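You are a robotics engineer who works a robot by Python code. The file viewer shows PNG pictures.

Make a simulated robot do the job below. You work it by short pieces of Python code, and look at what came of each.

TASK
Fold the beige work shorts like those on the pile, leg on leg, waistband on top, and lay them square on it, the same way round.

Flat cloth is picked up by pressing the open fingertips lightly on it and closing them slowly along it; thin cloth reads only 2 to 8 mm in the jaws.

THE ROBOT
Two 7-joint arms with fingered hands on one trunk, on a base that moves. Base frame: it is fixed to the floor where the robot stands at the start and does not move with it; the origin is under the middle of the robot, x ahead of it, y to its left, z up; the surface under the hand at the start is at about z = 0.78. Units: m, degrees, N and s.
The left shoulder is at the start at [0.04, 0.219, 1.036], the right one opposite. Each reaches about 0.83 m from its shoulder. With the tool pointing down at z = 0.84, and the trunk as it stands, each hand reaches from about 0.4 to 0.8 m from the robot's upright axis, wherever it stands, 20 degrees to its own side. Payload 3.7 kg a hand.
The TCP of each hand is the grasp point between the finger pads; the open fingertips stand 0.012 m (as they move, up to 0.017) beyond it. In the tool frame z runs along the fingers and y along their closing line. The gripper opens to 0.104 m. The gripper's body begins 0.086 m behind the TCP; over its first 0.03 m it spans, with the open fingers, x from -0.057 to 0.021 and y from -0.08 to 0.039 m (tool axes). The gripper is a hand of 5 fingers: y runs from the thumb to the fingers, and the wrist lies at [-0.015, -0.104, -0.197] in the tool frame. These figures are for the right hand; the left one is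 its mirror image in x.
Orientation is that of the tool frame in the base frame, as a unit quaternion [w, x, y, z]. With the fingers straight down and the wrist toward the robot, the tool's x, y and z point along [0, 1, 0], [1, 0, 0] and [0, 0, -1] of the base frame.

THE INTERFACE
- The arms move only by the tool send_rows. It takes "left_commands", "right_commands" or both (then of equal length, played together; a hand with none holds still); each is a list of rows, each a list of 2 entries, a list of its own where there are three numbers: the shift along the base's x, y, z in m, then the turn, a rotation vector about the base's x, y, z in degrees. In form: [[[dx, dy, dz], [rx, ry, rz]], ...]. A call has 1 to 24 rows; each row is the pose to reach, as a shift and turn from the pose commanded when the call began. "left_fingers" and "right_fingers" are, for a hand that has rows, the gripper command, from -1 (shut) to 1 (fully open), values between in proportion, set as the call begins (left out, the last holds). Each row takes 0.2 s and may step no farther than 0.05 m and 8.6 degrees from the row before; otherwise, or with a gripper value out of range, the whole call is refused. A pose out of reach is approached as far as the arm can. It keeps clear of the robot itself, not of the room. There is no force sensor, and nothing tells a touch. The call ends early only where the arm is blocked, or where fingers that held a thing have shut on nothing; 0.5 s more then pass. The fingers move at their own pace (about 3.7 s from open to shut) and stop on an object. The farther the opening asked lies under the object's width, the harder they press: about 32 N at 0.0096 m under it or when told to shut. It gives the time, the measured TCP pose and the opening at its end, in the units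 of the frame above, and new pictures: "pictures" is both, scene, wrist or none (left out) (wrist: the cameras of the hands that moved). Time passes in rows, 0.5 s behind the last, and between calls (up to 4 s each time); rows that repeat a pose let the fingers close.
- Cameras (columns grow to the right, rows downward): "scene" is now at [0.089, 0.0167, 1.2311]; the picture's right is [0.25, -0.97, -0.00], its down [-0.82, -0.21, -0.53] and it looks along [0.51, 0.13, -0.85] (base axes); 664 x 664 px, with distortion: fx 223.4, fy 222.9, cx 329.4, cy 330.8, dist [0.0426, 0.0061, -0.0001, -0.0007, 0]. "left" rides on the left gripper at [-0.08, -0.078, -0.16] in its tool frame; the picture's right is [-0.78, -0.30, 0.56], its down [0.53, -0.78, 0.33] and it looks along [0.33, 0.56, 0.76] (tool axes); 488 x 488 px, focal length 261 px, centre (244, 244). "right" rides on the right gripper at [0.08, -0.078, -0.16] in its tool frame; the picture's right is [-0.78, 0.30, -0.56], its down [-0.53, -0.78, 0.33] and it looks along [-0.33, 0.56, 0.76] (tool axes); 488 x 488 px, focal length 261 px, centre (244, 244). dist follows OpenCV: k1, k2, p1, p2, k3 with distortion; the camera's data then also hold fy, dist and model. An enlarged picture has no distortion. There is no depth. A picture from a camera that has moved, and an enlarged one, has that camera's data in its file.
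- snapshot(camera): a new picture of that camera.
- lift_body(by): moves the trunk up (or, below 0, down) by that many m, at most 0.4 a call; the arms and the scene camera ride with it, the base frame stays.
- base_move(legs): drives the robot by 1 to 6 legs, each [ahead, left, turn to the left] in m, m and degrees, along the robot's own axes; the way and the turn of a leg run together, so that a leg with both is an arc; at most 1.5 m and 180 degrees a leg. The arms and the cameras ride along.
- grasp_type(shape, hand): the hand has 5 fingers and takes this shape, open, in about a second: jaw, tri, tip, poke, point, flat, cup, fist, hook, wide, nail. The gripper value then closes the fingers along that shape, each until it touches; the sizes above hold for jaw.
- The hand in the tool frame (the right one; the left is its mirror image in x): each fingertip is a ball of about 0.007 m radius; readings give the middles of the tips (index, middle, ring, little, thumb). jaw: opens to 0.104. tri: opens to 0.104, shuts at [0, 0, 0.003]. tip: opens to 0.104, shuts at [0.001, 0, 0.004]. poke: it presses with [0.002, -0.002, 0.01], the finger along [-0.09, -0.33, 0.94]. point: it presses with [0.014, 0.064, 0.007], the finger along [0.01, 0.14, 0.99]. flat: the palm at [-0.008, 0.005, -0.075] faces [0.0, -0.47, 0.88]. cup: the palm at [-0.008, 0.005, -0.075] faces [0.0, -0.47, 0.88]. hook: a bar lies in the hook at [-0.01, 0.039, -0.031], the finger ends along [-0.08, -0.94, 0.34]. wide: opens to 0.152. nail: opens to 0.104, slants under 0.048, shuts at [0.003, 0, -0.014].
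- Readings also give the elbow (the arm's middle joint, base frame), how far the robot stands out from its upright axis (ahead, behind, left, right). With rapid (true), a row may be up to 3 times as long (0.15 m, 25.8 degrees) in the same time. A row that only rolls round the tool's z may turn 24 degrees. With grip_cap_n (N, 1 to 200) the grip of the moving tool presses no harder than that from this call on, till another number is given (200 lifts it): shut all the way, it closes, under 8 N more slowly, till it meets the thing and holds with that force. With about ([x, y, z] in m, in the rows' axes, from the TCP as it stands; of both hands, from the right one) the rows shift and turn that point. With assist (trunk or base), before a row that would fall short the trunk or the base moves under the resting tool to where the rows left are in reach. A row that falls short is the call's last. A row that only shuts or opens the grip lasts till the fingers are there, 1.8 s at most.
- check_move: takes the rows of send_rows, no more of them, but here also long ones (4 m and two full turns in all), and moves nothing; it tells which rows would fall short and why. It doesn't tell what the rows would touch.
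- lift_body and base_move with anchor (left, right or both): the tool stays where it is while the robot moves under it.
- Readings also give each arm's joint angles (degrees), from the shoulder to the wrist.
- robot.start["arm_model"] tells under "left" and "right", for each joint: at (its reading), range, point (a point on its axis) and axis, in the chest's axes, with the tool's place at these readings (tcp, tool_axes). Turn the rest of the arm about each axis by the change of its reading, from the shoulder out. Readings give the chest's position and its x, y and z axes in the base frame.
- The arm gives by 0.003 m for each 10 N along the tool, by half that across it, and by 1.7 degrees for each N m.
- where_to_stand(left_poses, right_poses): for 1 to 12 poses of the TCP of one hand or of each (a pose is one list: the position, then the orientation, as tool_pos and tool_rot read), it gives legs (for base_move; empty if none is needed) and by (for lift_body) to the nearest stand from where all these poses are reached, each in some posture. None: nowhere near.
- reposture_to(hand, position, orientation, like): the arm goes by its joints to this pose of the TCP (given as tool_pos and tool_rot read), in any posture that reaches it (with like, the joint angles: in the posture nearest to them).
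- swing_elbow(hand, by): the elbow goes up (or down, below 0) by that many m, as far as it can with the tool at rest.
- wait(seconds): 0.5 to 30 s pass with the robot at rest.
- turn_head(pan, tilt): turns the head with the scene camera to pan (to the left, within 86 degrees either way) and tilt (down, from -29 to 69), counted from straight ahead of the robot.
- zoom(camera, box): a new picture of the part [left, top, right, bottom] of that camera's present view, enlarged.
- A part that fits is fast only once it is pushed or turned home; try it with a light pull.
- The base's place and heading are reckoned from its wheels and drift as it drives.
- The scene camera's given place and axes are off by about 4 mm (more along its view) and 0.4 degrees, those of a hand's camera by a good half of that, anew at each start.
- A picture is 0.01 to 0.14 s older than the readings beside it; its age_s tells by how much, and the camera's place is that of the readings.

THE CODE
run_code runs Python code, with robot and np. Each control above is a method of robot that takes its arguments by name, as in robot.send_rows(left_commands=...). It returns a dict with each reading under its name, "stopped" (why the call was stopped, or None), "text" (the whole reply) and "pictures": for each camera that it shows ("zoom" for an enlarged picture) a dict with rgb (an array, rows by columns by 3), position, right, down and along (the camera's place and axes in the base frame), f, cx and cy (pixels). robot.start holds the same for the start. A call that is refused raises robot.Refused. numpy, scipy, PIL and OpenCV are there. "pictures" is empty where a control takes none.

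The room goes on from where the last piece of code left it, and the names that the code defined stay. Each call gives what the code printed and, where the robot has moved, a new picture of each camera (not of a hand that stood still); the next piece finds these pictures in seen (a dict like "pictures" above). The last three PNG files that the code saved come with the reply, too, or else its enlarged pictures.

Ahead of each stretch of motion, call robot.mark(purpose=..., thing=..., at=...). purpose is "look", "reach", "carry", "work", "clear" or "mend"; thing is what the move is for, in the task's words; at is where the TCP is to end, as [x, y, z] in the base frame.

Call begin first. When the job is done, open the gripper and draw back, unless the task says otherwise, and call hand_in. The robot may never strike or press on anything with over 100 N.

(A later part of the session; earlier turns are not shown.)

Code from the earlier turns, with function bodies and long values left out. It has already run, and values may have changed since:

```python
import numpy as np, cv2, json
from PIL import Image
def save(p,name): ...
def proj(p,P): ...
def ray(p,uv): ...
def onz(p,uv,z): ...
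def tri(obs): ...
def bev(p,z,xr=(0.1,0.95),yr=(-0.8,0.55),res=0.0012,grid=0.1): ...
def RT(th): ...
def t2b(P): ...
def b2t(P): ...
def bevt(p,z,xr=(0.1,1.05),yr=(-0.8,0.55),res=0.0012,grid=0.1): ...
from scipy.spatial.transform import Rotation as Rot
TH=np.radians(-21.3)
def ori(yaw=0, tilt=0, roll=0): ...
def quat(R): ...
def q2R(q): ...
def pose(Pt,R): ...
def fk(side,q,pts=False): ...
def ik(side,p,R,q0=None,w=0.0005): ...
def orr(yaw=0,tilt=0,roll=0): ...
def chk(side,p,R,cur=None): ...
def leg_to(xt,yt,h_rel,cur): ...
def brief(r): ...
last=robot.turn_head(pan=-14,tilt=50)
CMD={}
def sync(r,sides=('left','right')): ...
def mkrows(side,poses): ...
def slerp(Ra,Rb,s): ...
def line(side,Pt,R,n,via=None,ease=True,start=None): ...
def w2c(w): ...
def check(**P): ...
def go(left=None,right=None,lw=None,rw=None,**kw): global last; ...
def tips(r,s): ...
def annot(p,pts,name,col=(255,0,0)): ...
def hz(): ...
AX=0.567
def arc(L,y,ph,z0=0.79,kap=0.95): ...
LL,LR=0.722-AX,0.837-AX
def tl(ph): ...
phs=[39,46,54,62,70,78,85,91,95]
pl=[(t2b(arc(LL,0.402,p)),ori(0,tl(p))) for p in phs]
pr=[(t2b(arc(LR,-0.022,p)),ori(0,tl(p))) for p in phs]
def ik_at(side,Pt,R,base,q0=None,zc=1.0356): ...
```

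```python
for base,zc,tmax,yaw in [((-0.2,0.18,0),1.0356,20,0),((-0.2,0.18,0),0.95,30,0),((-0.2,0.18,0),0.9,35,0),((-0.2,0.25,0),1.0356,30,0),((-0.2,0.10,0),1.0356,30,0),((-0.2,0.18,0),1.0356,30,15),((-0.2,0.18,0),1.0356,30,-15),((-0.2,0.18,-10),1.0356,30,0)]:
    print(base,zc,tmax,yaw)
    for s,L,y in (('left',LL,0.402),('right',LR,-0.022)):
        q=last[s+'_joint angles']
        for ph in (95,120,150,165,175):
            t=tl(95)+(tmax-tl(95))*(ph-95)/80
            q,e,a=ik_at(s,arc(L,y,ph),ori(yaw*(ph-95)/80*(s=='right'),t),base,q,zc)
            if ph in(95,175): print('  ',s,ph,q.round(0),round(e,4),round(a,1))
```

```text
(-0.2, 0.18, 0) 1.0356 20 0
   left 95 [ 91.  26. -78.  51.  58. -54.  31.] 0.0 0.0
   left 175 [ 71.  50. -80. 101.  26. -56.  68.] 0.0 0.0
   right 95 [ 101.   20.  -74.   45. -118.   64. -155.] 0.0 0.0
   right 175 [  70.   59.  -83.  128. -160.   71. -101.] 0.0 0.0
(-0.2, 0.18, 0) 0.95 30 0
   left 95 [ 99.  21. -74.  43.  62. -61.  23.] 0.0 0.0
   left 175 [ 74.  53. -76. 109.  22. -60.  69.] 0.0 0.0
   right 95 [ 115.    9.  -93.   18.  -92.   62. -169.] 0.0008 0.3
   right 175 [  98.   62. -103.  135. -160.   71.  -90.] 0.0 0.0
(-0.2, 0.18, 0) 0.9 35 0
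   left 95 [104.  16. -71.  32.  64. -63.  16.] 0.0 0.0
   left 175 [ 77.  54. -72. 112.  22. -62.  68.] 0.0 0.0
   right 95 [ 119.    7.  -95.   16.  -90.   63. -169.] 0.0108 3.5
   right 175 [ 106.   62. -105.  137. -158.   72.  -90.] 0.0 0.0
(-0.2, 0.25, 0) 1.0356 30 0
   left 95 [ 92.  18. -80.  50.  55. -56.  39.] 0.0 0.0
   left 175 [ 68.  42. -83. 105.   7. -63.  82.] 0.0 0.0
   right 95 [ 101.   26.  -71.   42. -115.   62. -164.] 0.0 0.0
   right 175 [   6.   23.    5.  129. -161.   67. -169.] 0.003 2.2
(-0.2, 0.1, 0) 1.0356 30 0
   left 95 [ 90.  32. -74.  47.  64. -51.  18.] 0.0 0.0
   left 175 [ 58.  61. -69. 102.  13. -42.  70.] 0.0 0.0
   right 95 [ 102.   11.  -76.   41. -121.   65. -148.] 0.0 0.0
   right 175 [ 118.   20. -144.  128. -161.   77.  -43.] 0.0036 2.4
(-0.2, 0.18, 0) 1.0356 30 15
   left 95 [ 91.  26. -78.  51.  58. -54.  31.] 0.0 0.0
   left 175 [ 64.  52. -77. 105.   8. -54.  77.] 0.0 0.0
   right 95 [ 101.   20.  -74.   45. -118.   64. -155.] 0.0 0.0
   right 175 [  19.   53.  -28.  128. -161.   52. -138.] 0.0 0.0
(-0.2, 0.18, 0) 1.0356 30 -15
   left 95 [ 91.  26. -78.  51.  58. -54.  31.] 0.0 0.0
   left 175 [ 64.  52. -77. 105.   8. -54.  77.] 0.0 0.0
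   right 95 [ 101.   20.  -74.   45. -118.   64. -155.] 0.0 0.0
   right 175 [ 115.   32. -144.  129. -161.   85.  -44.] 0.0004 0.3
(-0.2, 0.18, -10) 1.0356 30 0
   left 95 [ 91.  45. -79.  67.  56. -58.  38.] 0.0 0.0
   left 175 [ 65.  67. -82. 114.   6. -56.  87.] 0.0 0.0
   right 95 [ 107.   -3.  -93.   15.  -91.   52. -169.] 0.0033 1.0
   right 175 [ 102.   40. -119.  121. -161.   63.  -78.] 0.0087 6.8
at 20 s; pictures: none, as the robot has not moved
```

```python
lg=leg_to(-0.185,0.18,0,last);print(lg)
r=robot.base_move(legs=[lg],anchor='both');last=r;brief(r)
for s in ('left','right'):
    print(s,b2t(np.array(r[s+'_tool_pos'])-CMD[s][0]).round(4),np.degrees(Rot.from_matrix(q2R(r[s+'_tool_rot'])@CMD[s][1].T).as_rotvec()).round(1))
S3=r['pictures']['scene']
Image.fromarray(bevt(S3,0.785,xr=(0.15,1.0),yr=(-0.7,0.6))).save('b1.png')
```

```text
[-0.23629985684788635, 0.02809307868776703, -14.900000000000002]
t 27.2 stopped None
left [0.5531 0.4063 0.9374] w 0.0 q [90.9, 31.0, -77.7, 61.3, 56.1, -56.6, 36.2] elb [0.139 0.548 1.046]
right [ 0.5454 -0.0168  1.0464] w 0.0 q [100.9, 24.1, -73.2, 53.6, -119.9, 66.9, -150.2] elb [ 0.145 -0.149  1.099]
base [-0.185  0.184  0.   ] -0.3 chest z 1.0371 [0.78, 0.41, 0.44, 0.4]
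left [-0.0011  0.0043  0.001 ] [-0.2  0.2  0.2]
right [0.0007 0.0052 0.0013] [-0.   0.1  0.1]
at 27 s; pictures: scene, right, left, b1.png
```

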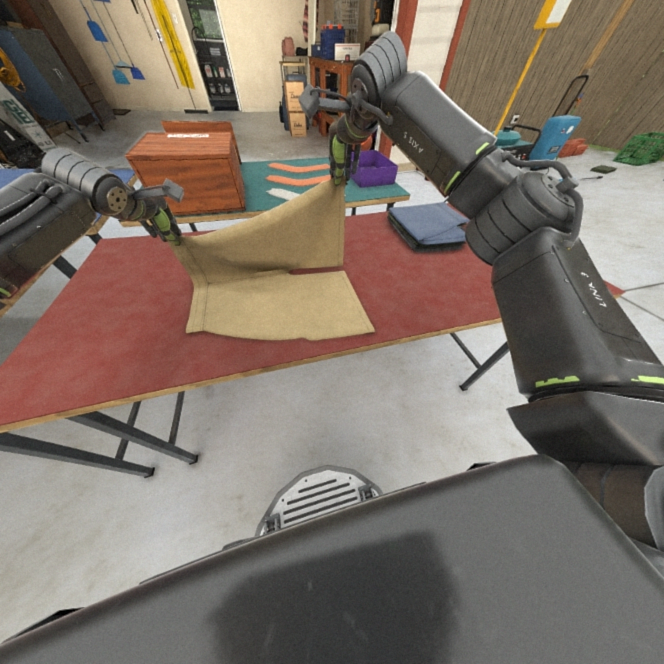

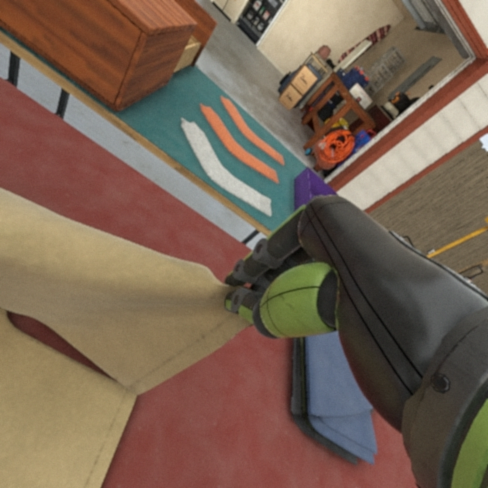

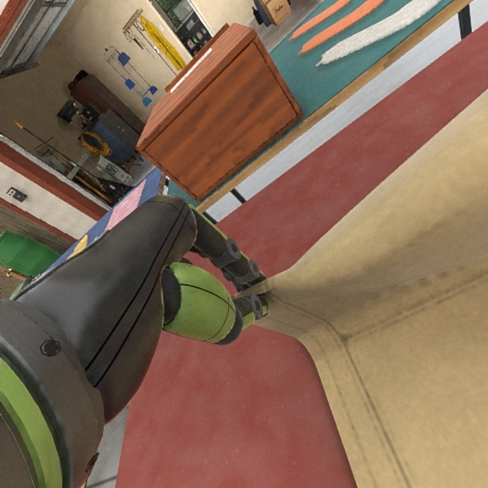

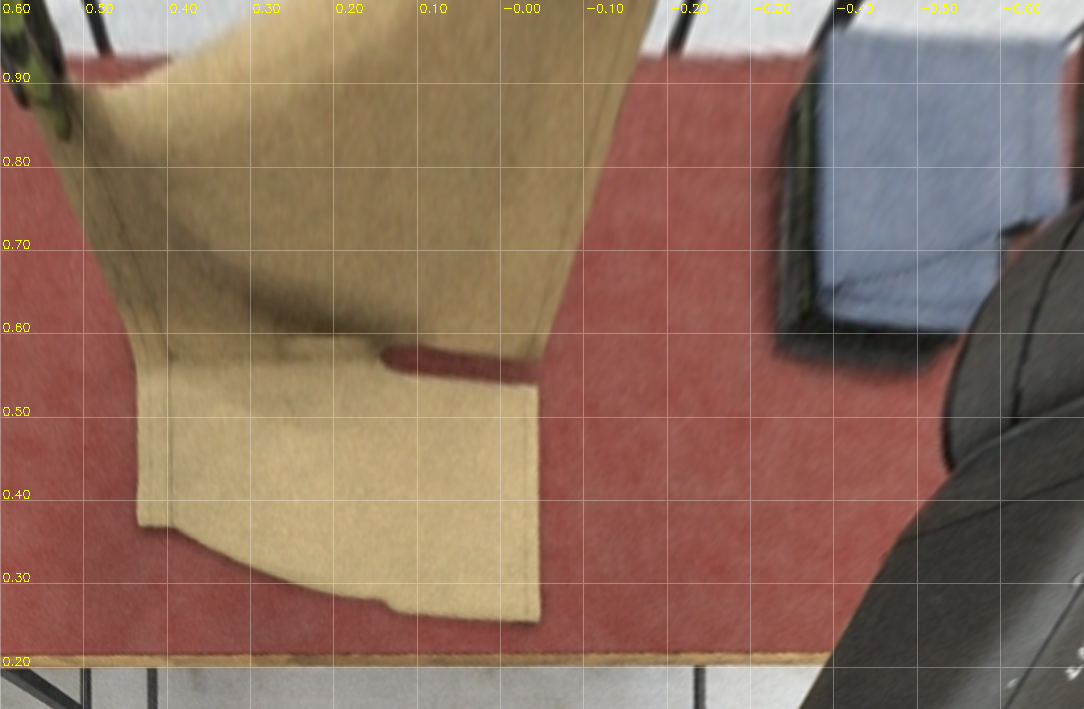

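```python
sync(last)
phs=[98,104,111,118,125,132,139,146,152,158,162,165]
def tl2(p,tm): return tl(95)+(tm-tl(95))*(p-95)/80
def arc2(L,y,ph):
    f=np.radians(ph);k=1-0.05*np.sin(f)**2-0.04*np.sin(2*f)**2
    return [AX+L*k*np.cos(f),y,0.79+0.012*(ph-95)/85+L*k*np.sin(f)]
pl=[(t2b(arc2(LL,0.405,p)),ori(0,tl2(p,30))) for p in phs]
pr=[(t2b(arc2(LR,-0.019,p)),ori(0,tl2(p,21))) for p in phs]
print(check(left=pl,right=pr))
r=go(left=pl,right=pr,pictures='both')
z=robot.zoom(camera='scene',box=[160,190,400,430])['pictures']['zoom'];save(z,'z.png')
```

```text
every row is in reach
left fingertips at the last pose, as now bent (base frame): [[0.541, 0.215, 0.837], [0.547, 0.227, 0.838], [0.548, 0.249, 0.838], [0.55, 0.265, 0.851], [0.529, 0.227, 0.831]]
right fingertips at the last pose, as now bent (base frame): [[0.29, -0.128, 0.865], [0.279, -0.143, 0.865], [0.271, -0.157, 0.867], [0.264, -0.17, 0.88], [0.277, -0.128, 0.863]]
t 32.1 stopped None
  left [0.4202 0.4039 0.8391] err mm [ 0.9 -1.1 -0.4] deg [ 0.   0.1 -0. ] w 0.0 q [71.6, 54.2, -80.2, 109.6, 17.0, -57.8, 74.9]
     tips [[-0.0068, 0.0053, 0.0047], [0.0062, 0.0053, 0.0052], [0.0269, 0.0006, 0.0016], [0.0427, 0.002, -0.0125], [0.0003, -0.0117, 0.0031]]
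  right [ 0.31   -0.0207  0.8683] err mm [ 0.3 -1.7 -0.5] deg [ 0.2  0.3 -0. ] w 0.0 q [78.3, 60.7, -80.6, 131.4, -149.6, 74.9, -103.7]
     tips [[0.0067, 0.0062, 0.0052], [-0.0103, 0.0014, 0.0036], [-0.0267, -0.0002, 0.001], [-0.0422, 0.0021, -0.0119], [0.0021, -0.0066, 0.0031]]
at 32 s; pictures: scene, right, left, z.png
```

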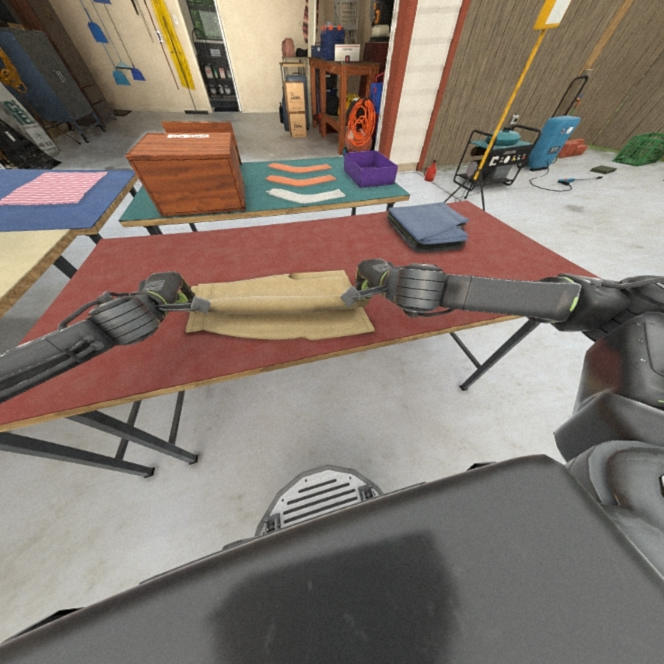

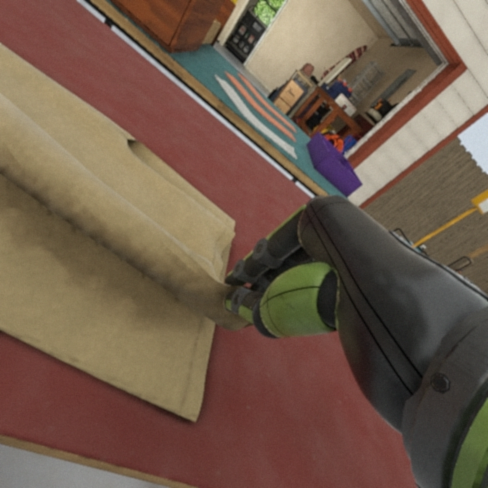

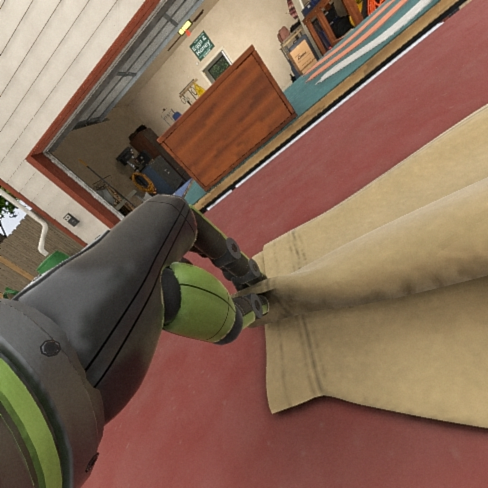

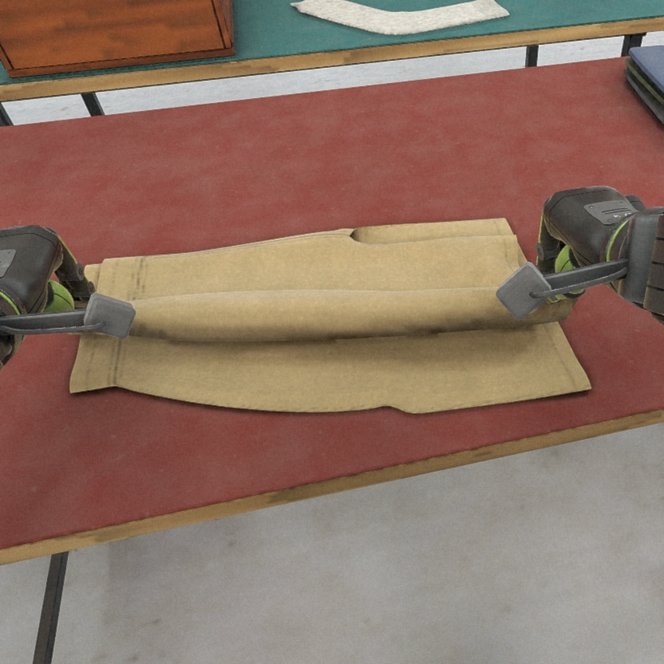

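```python
L4=seen['left'];R4=seen['right']
Image.fromarray(bevt(z,0.79,xr=(0.2,0.7),yr=(-0.15,0.55),res=0.0007,grid=0.05)).save('b1.png')
a=robot.zoom(camera='right',box=[60,110,320,370])['pictures']['zoom']
b=robot.zoom(camera='left',box=[210,170,470,430])['pictures']['zoom']
Image.fromarray(np.hstack([b['rgb'],a['rgb']])).save('hz.png')
Image.fromarray(np.hstack([bevt(L4,0.79,xr=(0.2,0.7),yr=(0.15,0.55),res=0.0008,grid=0.05),bevt(R4,0.79,xr=(0.2,0.7),yr=(-0.15,0.25),res=0.0008,grid=0.05)])).save('b2.png')
```

```text
at 32 s; pictures: b1.png, hz.png, b2.png
```

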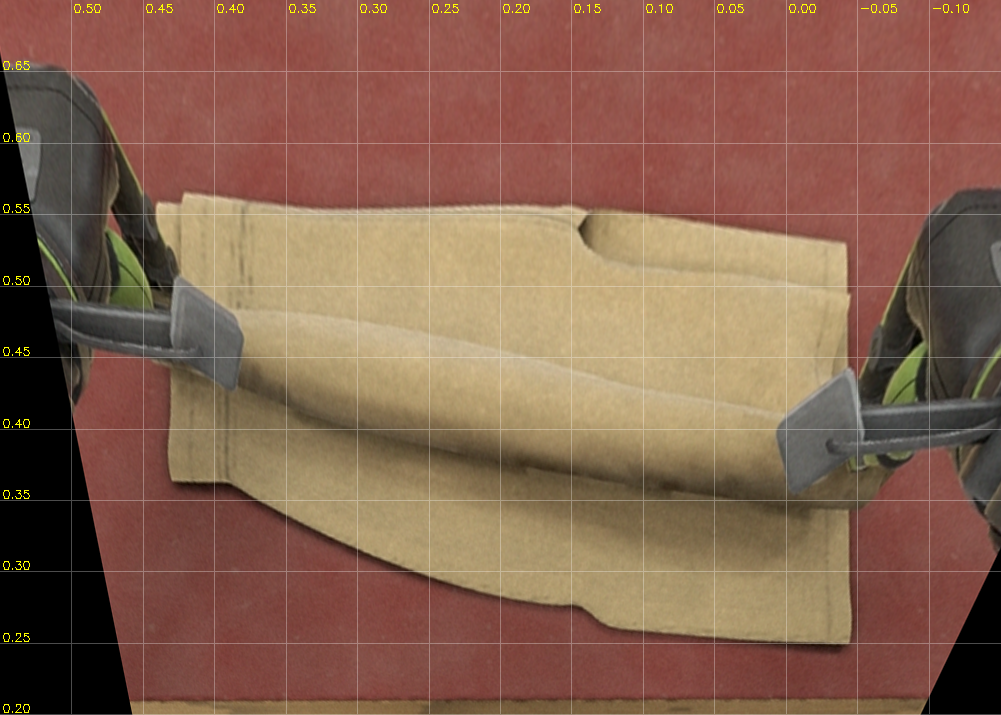

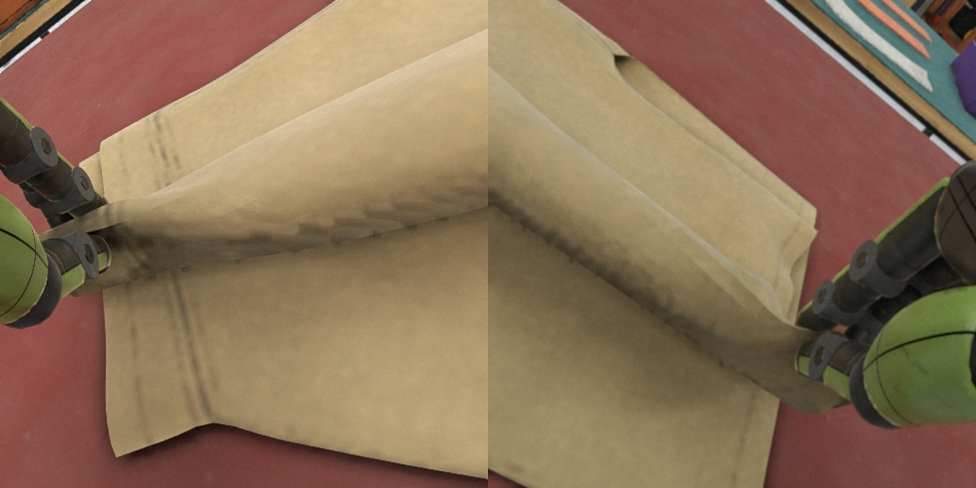

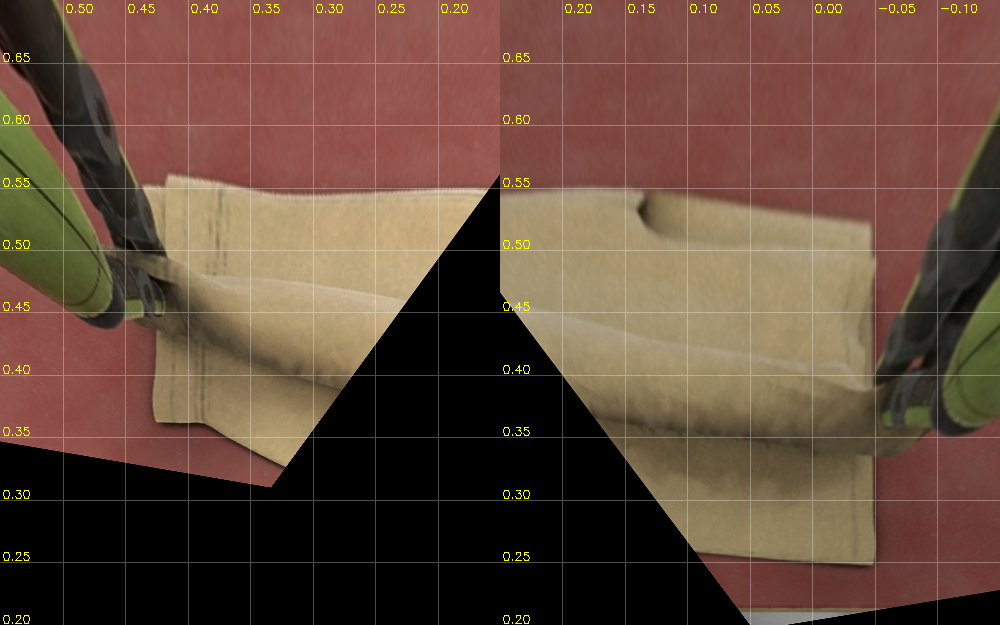

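```python
robot.mark(purpose="mend",thing="upper leg of the beige work shorts, drawn 3 cm too far",at=[float(a) for a in t2b([0.34,-0.019,0.82])])
WR=[(0.318,0.882),(0.338,0.91),(0.368,0.94),(0.402,0.968),(0.44,0.993),(0.48,1.014),(0.515,1.028),(0.54,1.035),(0.55,1.037)]
WL=[(0.424,0.847),(0.434,0.863),(0.45,0.88),(0.469,0.896),(0.49,0.91),(0.513,0.921),(0.533,0.928),(0.548,0.932),(0.554,0.933)]
n=len(WR)
pl=[(t2b([x,0.405,z_]),ori(0,28-13*(i+1)/n)) for i,(x,z_) in enumerate(WL)]
pr=[(t2b([x,-0.019,z_]),ori(0,20-5*(i+1)/n)) for i,(x,z_) in enumerate(WR)]
r=go(left=pl,right=pr,pictures='both')
z=robot.zoom(camera='scene',box=[150,150,390,390])['pictures']['zoom'];save(z,'z.png')
```

```text
t 35.1 stopped None
  left [0.5542 0.4036 0.9326] err mm [ 0.2 -1.4 -0.4] deg [-0.1 -0.2 -0.2] w 0.0 q [90.0, 30.6, -76.9, 61.1, 55.4, -56.4, 35.8]
     tips [[-0.0068, 0.0053, 0.0047], [0.0062, 0.0053, 0.0052], [0.0269, 0.0006, 0.0016], [0.0427, 0.002, -0.0125], [0.0003, -0.0117, 0.0031]]
  right [ 0.5501 -0.0206  1.0358] err mm [ 0.1 -1.6 -1.2] deg [ 0.1  0.1 -0.1] w 0.0 q [99.9, 24.1, -73.5, 52.8, -120.0, 65.6, -150.4]
     tips [[0.0067, 0.0062, 0.0052], [-0.0103, 0.0014, 0.0036], [-0.0267, -0.0002, 0.001], [-0.0422, 0.0021, -0.0119], [0.0021, -0.0066, 0.0031]]
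at 35 s; pictures: scene, right, left, z.png
```

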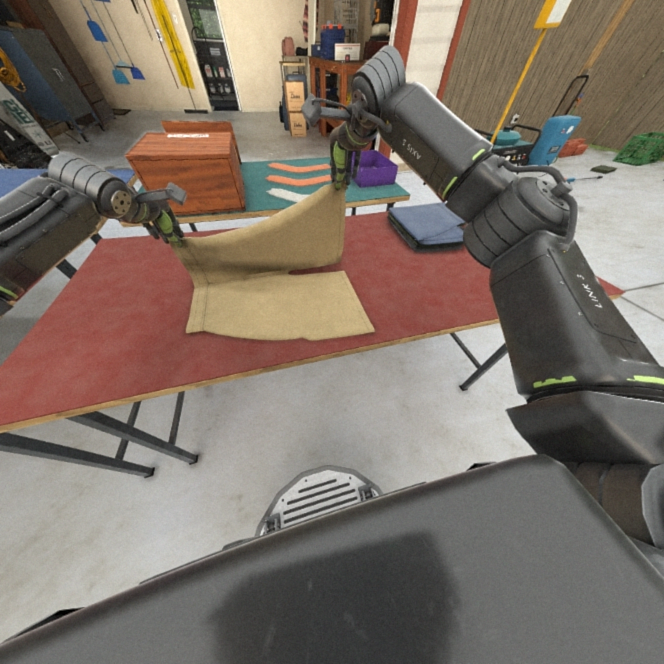

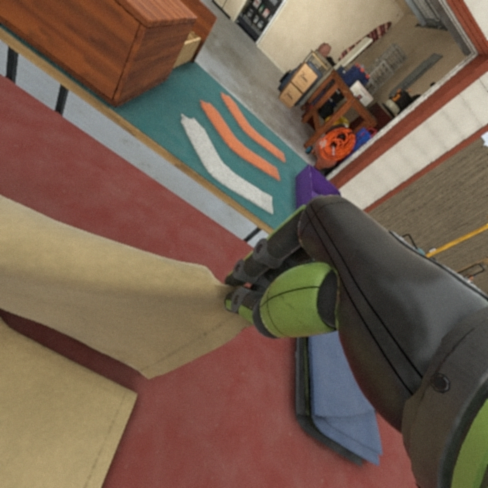

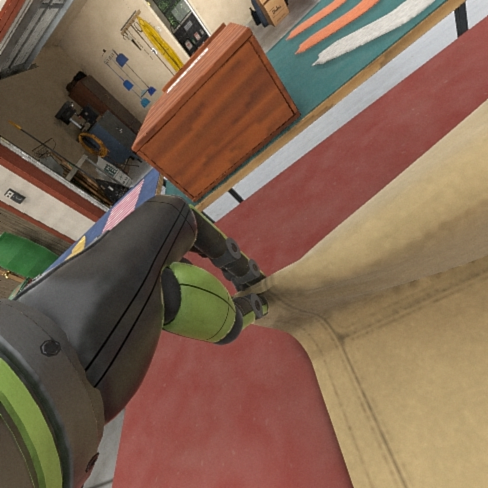

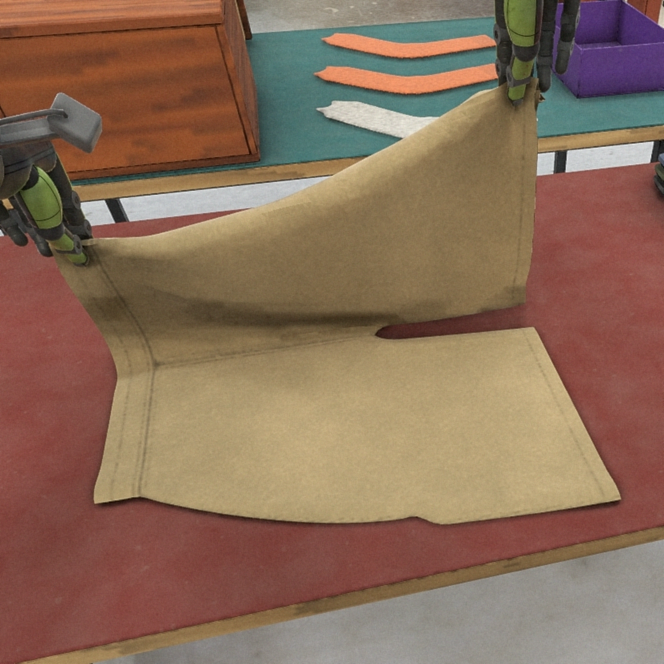

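```python
X,e=tri([(z,(526,302)),(seen['right'],(149,378))]);print(b2t(X),e)
robot.mark(purpose="work",thing="fold the beige work shorts leg on leg",at=[float(a) for a in t2b([0.34,-0.019,0.82])])
def pol(c,r_,ph): return (c+r_*np.cos(np.radians(ph)),0.785+r_*np.sin(np.radians(ph)))
WR=[(0.543,1.035),(0.525,1.028),pol(0.532,0.236,97),pol(0.532,0.228,103),pol(0.532,0.221,110),pol(0.532,0.215,117),pol(0.532,0.211,124),pol(0.532,0.209,128)]
WL=[pol(0.565,0.147,96),pol(0.565,0.146,100),pol(0.565,0.145,105),pol(0.565,0.144,110),pol(0.565,0.142,116),pol(0.565,0.141,122),pol(0.565,0.14,128),pol(0.565,0.139,132)]
n=len(WR)
pl=[(t2b([x,0.406,z_]),ori(0,15+8*(i+1)/n)) for i,(x,z_) in enumerate(WL)]
pr=[(t2b([x,-0.018,z_]),ori(0,15+4*(i+1)/n)) for i,(x,z_) in enumerate(WR)]
r=go(left=pl,right=pr,pictures='both')
z=robot.zoom(camera='scene',box=[150,150,390,390])['pictures']['zoom'];save(z,'z.png')
```

```text
[ 0.54402849 -0.04140555  0.81508937] [0.005, 0.005]
t 38.0 stopped None
  left [0.4718 0.4047 0.8875] err mm [-0.2 -1.3 -0.8] deg [0.1 0.1 0. ] w 0.0 q [81.1, 47.2, -78.8, 95.3, 35.1, -57.4, 60.4]
     tips [[-0.0068, 0.0053, 0.0047], [0.0062, 0.0053, 0.0052], [0.0269, 0.0006, 0.0016], [0.0427, 0.002, -0.0125], [0.0003, -0.0117, 0.0031]]
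  right [ 0.4033 -0.0192  0.9491] err mm [-0.  -1.2 -0.6] deg [-0.1  0.3 -0. ] w 0.0 q [89.2, 50.0, -76.4, 108.4, -134.2, 72.7, -119.1]
     tips [[0.0067, 0.0062, 0.0052], [-0.0103, 0.0014, 0.0036], [-0.0267, -0.0002, 0.001], [-0.0422, 0.0021, -0.0119], [0.0021, -0.0066, 0.0031]]
at 38 s; pictures: scene, right, left, z.png
```

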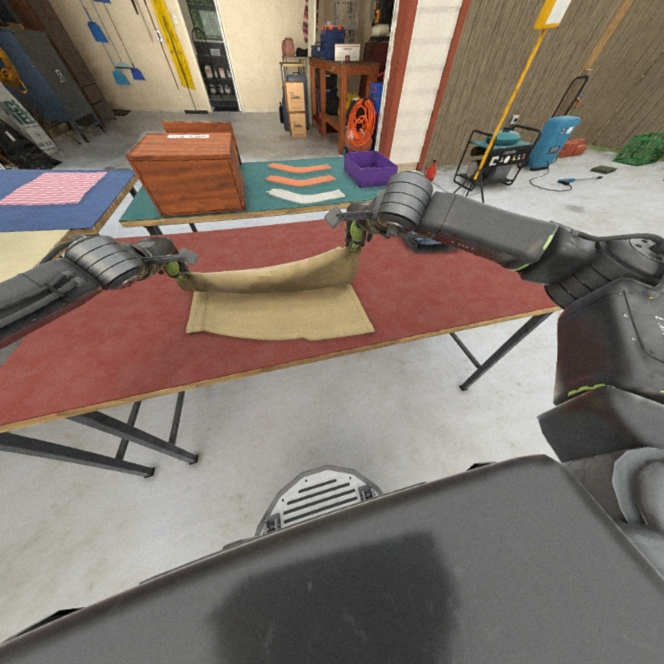

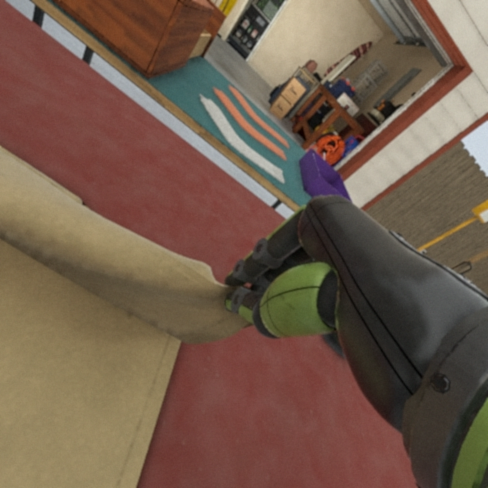

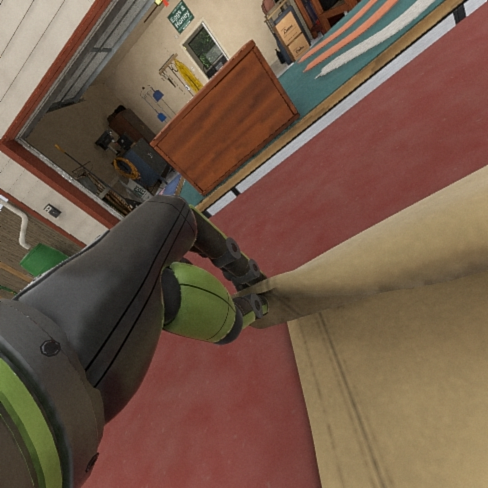

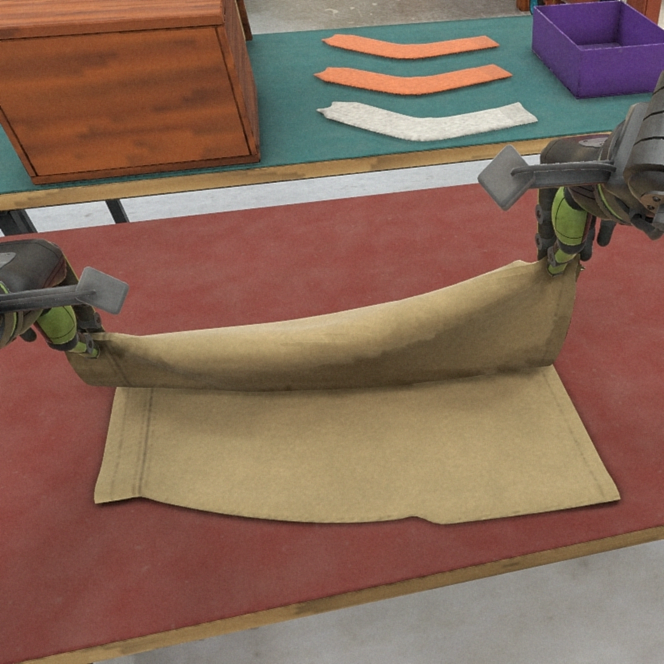

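```python
WR=[pol(0.532,0.207,132),pol(0.532,0.204,139),pol(0.532,0.201,146),pol(0.532,0.199,153),pol(0.532,0.197,160),pol(0.532,0.196,165),pol(0.532,0.195,168)]
WL=[pol(0.565,0.138,135),pol(0.565,0.137,141),pol(0.565,0.136,147),pol(0.565,0.135,153),pol(0.565,0.134,158),pol(0.565,0.133,162),pol(0.565,0.133,164)]
n=len(WR)
pl=[(t2b([x,0.406,z_]),ori(0,23+7*(i+1)/n)) for i,(x,z_) in enumerate(WL)]
pr=[(t2b([x,-0.018,z_]),ori(0,19+3*(i+1)/n)) for i,(x,z_) in enumerate(WR)]
r=go(left=pl,right=pr,pictures='both')
z=robot.zoom(camera='scene',box=[160,190,400,430])['pictures']['zoom'];save(z,'z.png')
Image.fromarray(bevt(z,0.79,xr=(0.2,0.7),yr=(-0.15,0.55),res=0.0007,grid=0.05)).save('b1.png')
```

```text
t 40.2 stopped None
  left [0.4367 0.4048 0.8212] err mm [-0.5 -1.2 -0.5] deg [-0.  -0.2  0. ] w 0.0 q [68.3, 52.2, -80.0, 105.4, 11.0, -54.4, 77.4]
     tips [[-0.007, 0.0055, 0.0051], [0.0062, 0.0053, 0.0052], [0.0269, 0.0006, 0.0016], [0.0427, 0.002, -0.0125], [0.0003, -0.0117, 0.0031]]
  right [ 0.3407 -0.0196  0.8253] err mm [-0.6 -1.6 -0.2] deg [-0.1  0.4 -0. ] w 0.0 q [72.0, 57.5, -82.8, 124.2, -159.2, 69.1, -101.9]
     tips [[0.0067, 0.0062, 0.0052], [-0.0103, 0.0014, 0.0036], [-0.0267, -0.0002, 0.001], [-0.0422, 0.0021, -0.0119], [0.0021, -0.0066, 0.0031]]
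at 40 s; pictures: scene, right, left, z.png, b1.png
```

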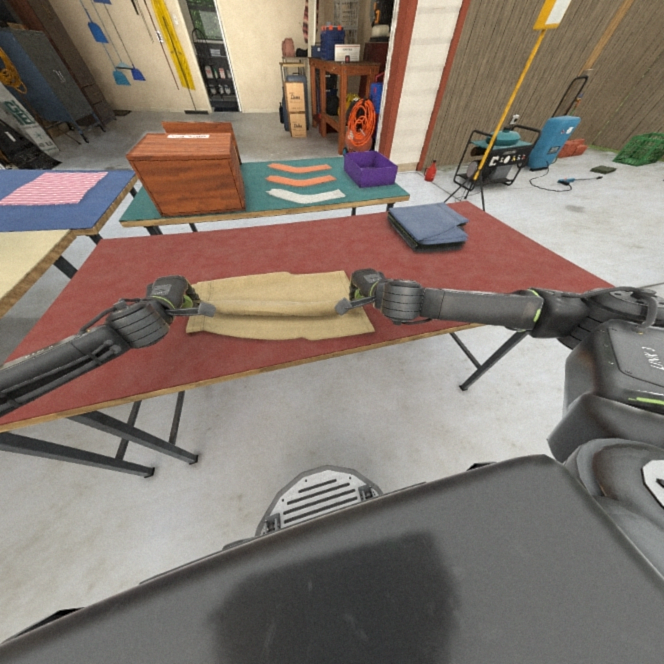

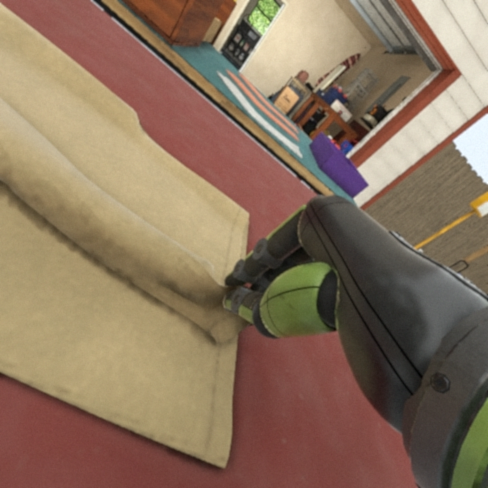

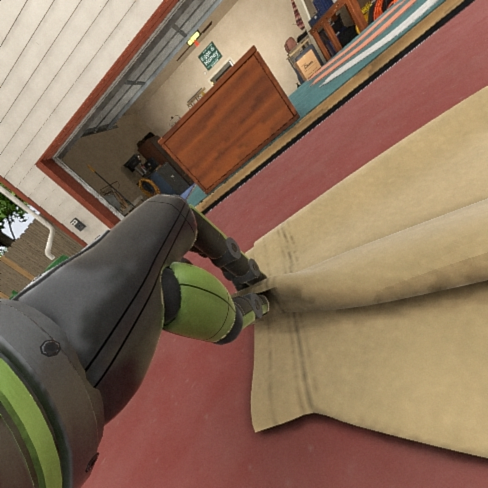

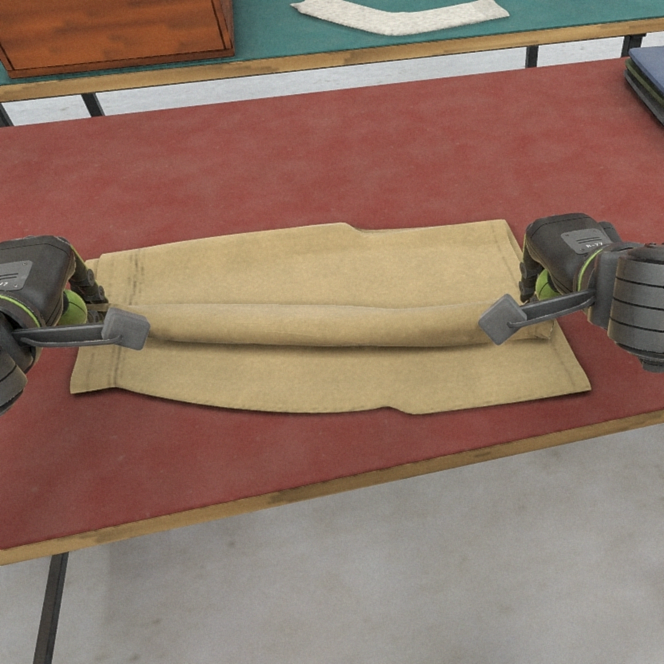

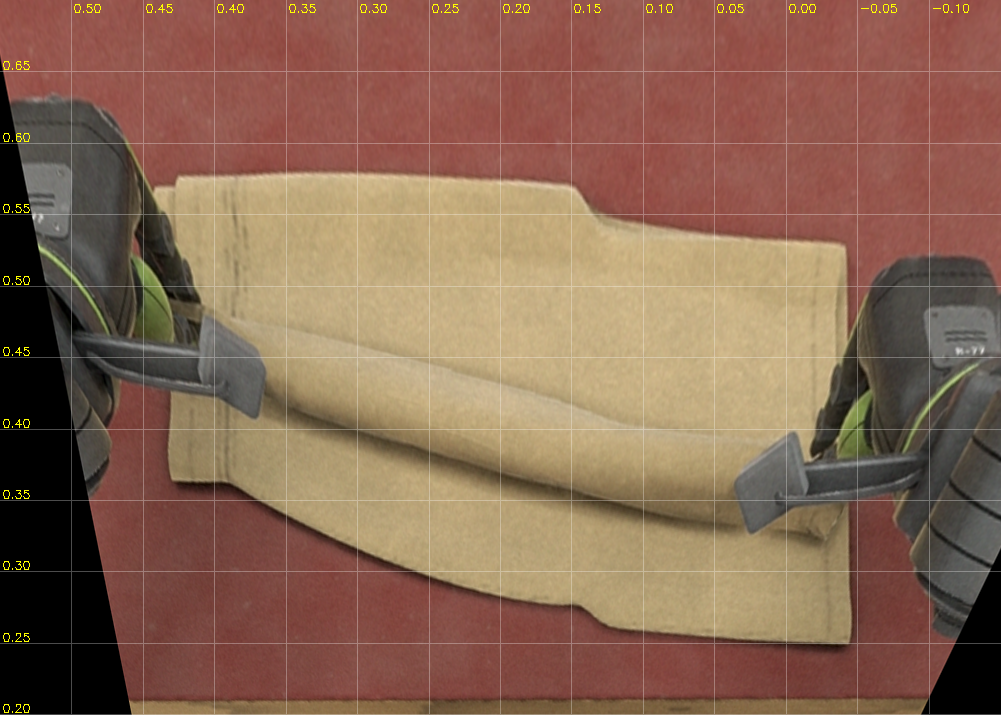

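```python
pl=line('left',[0.417,0.406,0.815],ori(0,12),8,ease=False)
pr=line('right',[0.321,-0.018,0.817],ori(0,10),8,ease=False)
r=go(left=pl,right=pr,lw=0.045,rw=0.045,pictures='both')
z=robot.zoom(camera='scene',box=[160,190,400,430])['pictures']['zoom'];save(z,'z.png')
```

```text
t 43.0 stopped None
  left [0.4171 0.4049 0.8145] err mm [ 0.1 -1.1 -0.5] deg [ 0.2 -0.2 -0.1] w 0.0448 q [77.0, 50.3, -82.0, 101.0, 39.5, -60.8, 61.8]
     tips [[-0.0056, 0.0301, 0.0044], [0.011, 0.0304, 0.0038], [0.0276, 0.0301, 0.0007], [0.0427, 0.0318, -0.0126], [-0.0002, -0.0308, 0.0027]]
  right [ 0.321  -0.0192  0.816 ] err mm [ 0.  -1.2 -1. ] deg [ 0.  -0.2  0.1] w 0.0442 q [75.6, 56.6, -82.1, 122.2, -143.1, 72.3, -108.2]
     tips [[0.0061, 0.03, 0.0035], [-0.0109, 0.0301, 0.0039], [-0.0281, 0.0302, 0.0005], [-0.0424, 0.0325, -0.0117], [-0.0002, -0.0318, 0.0022]]
at 43 s; pictures: scene, right, left, z.png
```

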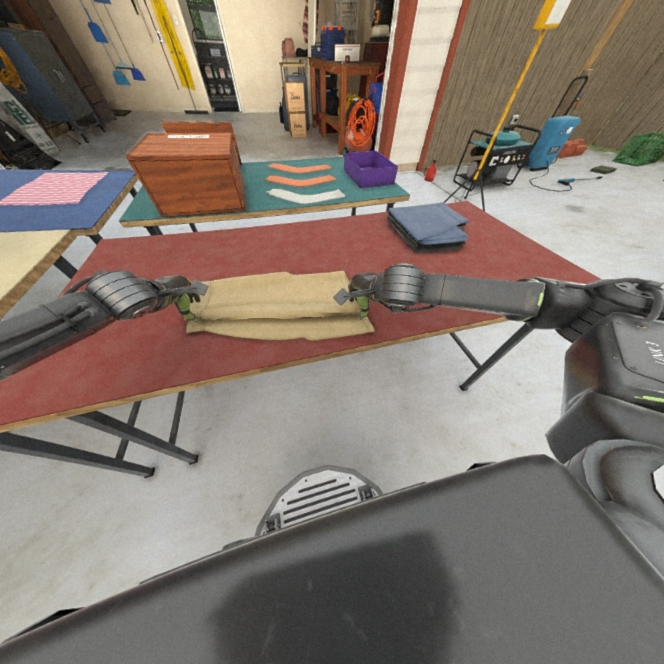

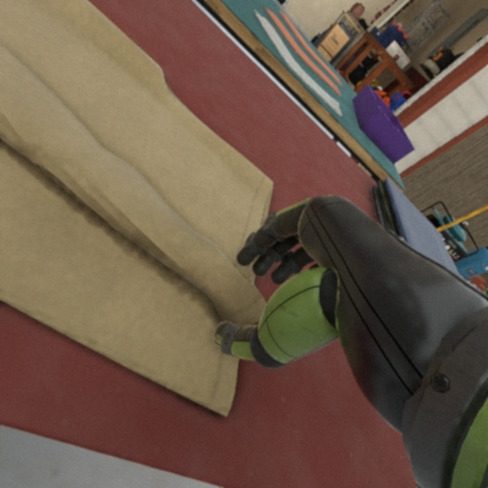

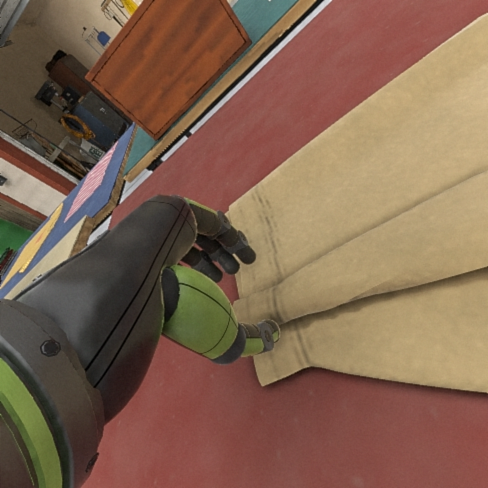

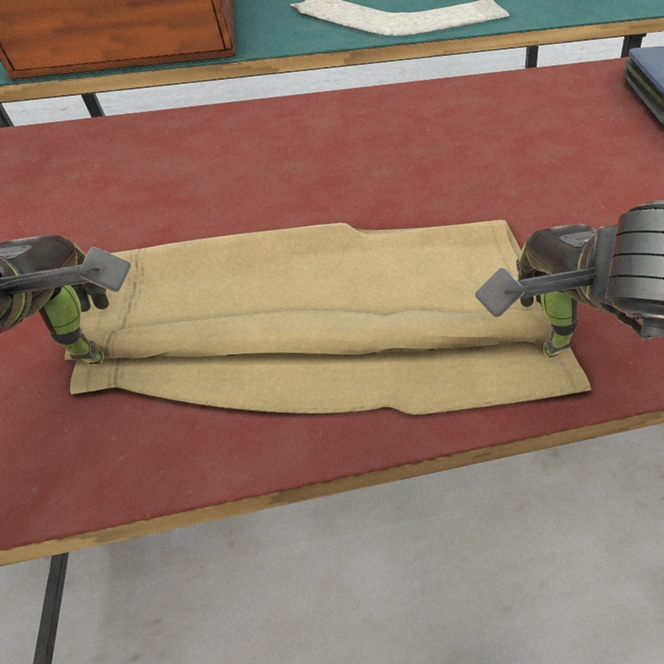

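```python
L5=seen['left'];R5=seen['right']
Image.fromarray(bevt(z,0.795,xr=(0.2,0.7),yr=(-0.15,0.55),res=0.0007,grid=0.05)).save('b1.png')
a=robot.zoom(camera='right',box=[90,170,330,410])['pictures']['zoom']
b=robot.zoom(camera='left',box=[190,180,430,420])['pictures']['zoom']
Image.fromarray(np.hstack([b['rgb'],a['rgb']])).save('hz.png')
Image.fromarray(np.hstack([bevt(L5,0.795,xr=(0.2,0.7),yr=(0.15,0.55),res=0.0008,grid=0.05),bevt(R5,0.795,xr=(0.2,0.7),yr=(-0.15,0.25),res=0.0008,grid=0.05)])).save('b2.png')
print(tips(last,'left').round(3),tips(last,'right').round(3))
```

```text
[[0.447 0.399 0.817]
 [0.448 0.416 0.817]
 [0.447 0.432 0.82 ]
 [0.446 0.447 0.834]
 [0.388 0.405 0.805]] [[ 0.351 -0.013  0.818]
 [ 0.351 -0.03   0.817]
 [ 0.351 -0.047  0.821]
 [ 0.351 -0.062  0.833]
 [ 0.29  -0.019  0.808]]
at 43 s; pictures: b1.png, hz.png, b2.png
```

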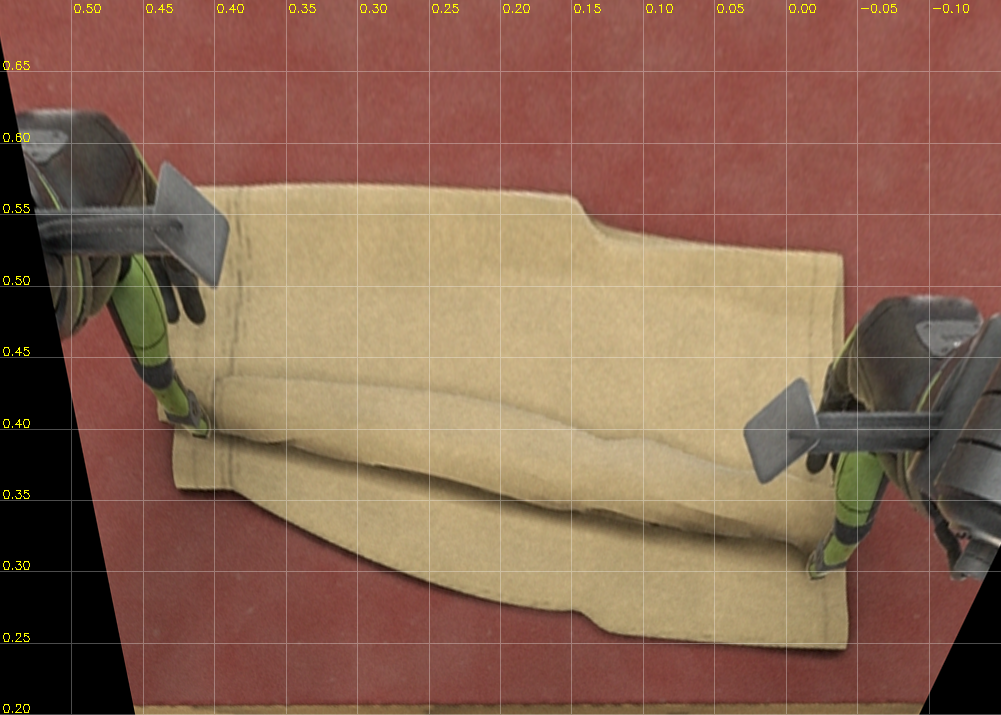

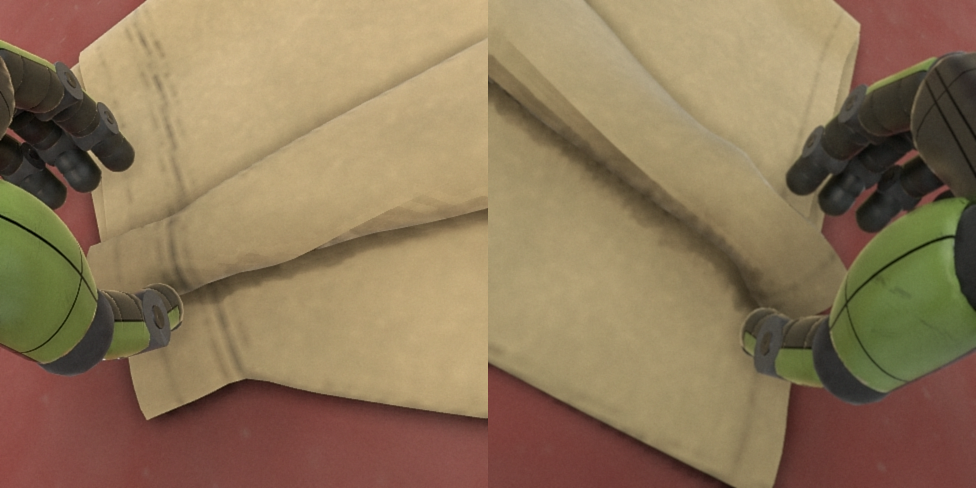

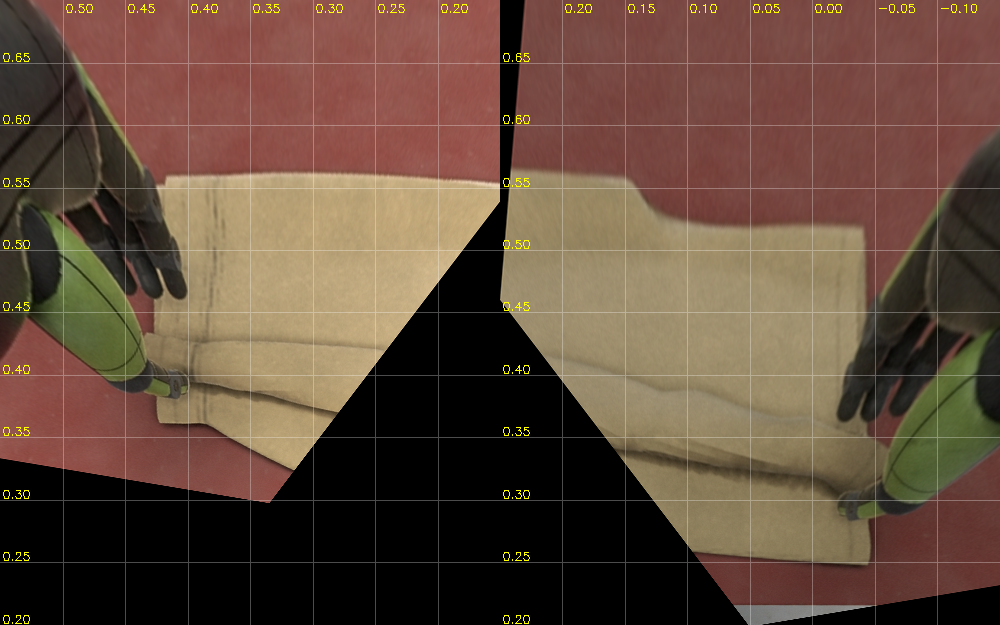

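```python
def patch(p,c,h,z,res=0.001):
    xs=np.arange(c[0]-h[0],c[0]+h[0],res);ys=np.arange(c[1]-h[1],c[1]+h[1],res)
    X,Y=np.meshgrid(xs,ys,indexing='ij')
    uv=proj(p,t2b(np.stack([X.ravel(),Y.ravel(),np.full(X.size,z)],-1))).reshape(X.shape+(2,)).astype(np.float32)
    H,W=p['rgb'].shape[:2]
    if uv[...,0].min()<0 or uv[...,1].min()<0 or uv[...,0].max()>W or uv[...,1].max()>H: return None
    g=cv2.remap(p['rgb'].astype(np.float32).mean(2),uv[...,0],uv[...,1],cv2.INTER_LINEAR)
    g=cv2.GaussianBlur(g,(0,0),1.2)-cv2.GaussianBlur(g,(0,0),7)
    return g-g.mean()
def sweep(pa,pb,c,h=(0.02,0.02),zs=np.arange(0.765,0.85,0.001)):
    sc=[]
    for z_ in zs:
        a=patch(pa,c,h,z_);b=patch(pb,c,h,z_)
        sc.append(-1 if a is None or b is None else (a*b).sum()/np.sqrt((a*a).sum()*(b*b).sum()+1e-9))
    i=int(np.argmax(sc));return round(float(zs[i]),4),round(float(sc[i]),2)
robot.mark(purpose="mend",thing="curled outer edge of the upper leg",at=[float(a) for a in t2b([0.22,0.05,0.803])])
pl=line('left',[0.425,0.30,0.825],ori(0,-14),7,via=[0.42,0.385,0.865])
pr=line('right',[0.368,0.05,0.825],ori(0,-14),7,via=[0.33,-0.005,0.865])
print(check(left=pl,right=pr))
r=go(left=pl,right=pr,pictures='both')
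L6=r['pictures']['left'];R6=r['pictures']['right']
for c in [(0.50,0.37),(0.50,0.33),(0.40,0.30),(0.35,0.33),(0.62,0.33),(0.65,0.28)]: print('L',c,sweep(L5,L6,c))
for c in [(0.45,0.02),(0.47,0.07),(0.345,0.06),(0.285,0.04),(0.58,0.03),(0.60,0.08)]: print('R',c,sweep(R5,R6,c))
print(tips(last,'left').round(3),tips(last,'right').round(3))
```

```text
every row is in reach
left fingertips at the last pose, as now bent (base frame): [[0.529, 0.108, 0.814], [0.535, 0.124, 0.814], [0.541, 0.138, 0.816], [0.552, 0.151, 0.829], [0.476, 0.135, 0.829]]
right fingertips at the last pose, as now bent (base frame): [[0.389, -0.093, 0.813], [0.383, -0.109, 0.813], [0.377, -0.125, 0.817], [0.377, -0.14, 0.828], [0.332, -0.077, 0.829]]
t 44.9 stopped None
  left [0.4242 0.298  0.8247] err mm [-0.8 -2.  -0.3] deg [-0.1  0.1  0. ] w 0.0451 q [86.2, 24.2, -82.0, 71.3, 67.8, -79.1, 47.7]
     tips [[-0.0056, 0.0301, 0.0044], [0.0103, 0.0287, 0.0046], [0.0276, 0.0301, 0.0007], [0.0427, 0.0318, -0.0126], [-0.0002, -0.0308, 0.0027]]
  right [0.3682 0.0489 0.8239] err mm [ 0.2 -1.1 -1.1] deg [-0.1  0.4  0. ] w 0.0442 q [85.0, 33.1, -81.6, 89.0, -113.0, 82.5, -124.5]
     tips [[0.0061, 0.03, 0.0035], [-0.0109, 0.0301, 0.0039], [-0.0281, 0.0302, 0.0005], [-0.0424, 0.0325, -0.0117], [-0.0002, -0.0318, 0.0022]]
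L (0.5, 0.37) (0.847, 0.45)
L (0.5, 0.33) (0.767, 0.23)
L (0.4, 0.3) (0.835, 0.4)
L (0.35, 0.33) (0.844, 0.36)
L (0.62, 0.33) (0.78, 0.42)
L (0.65, 0.28) (0.778, 0.6)
R (0.45, 0.02) (0.774, 0.14)
R (0.47, 0.07) (0.784, 0.54)
R (0.345, 0.06) (0.811, 0.43)
R (0.285, 0.04) (0.784, 0.66)
R (0.58, 0.03) (0.777, 0.66)
R (0.6, 0.08) (0.777, 0.7)
[[0.452 0.292 0.813]
 [0.451 0.308 0.813]
 [0.453 0.326 0.817]
 [0.458 0.341 0.829]
 [0.394 0.298 0.83 ]] [[0.396 0.055 0.813]
 [0.396 0.038 0.813]
 [0.397 0.021 0.816]
 [0.403 0.007 0.827]
 [0.337 0.049 0.83 ]]
at 45 s; pictures: scene, right, left
```

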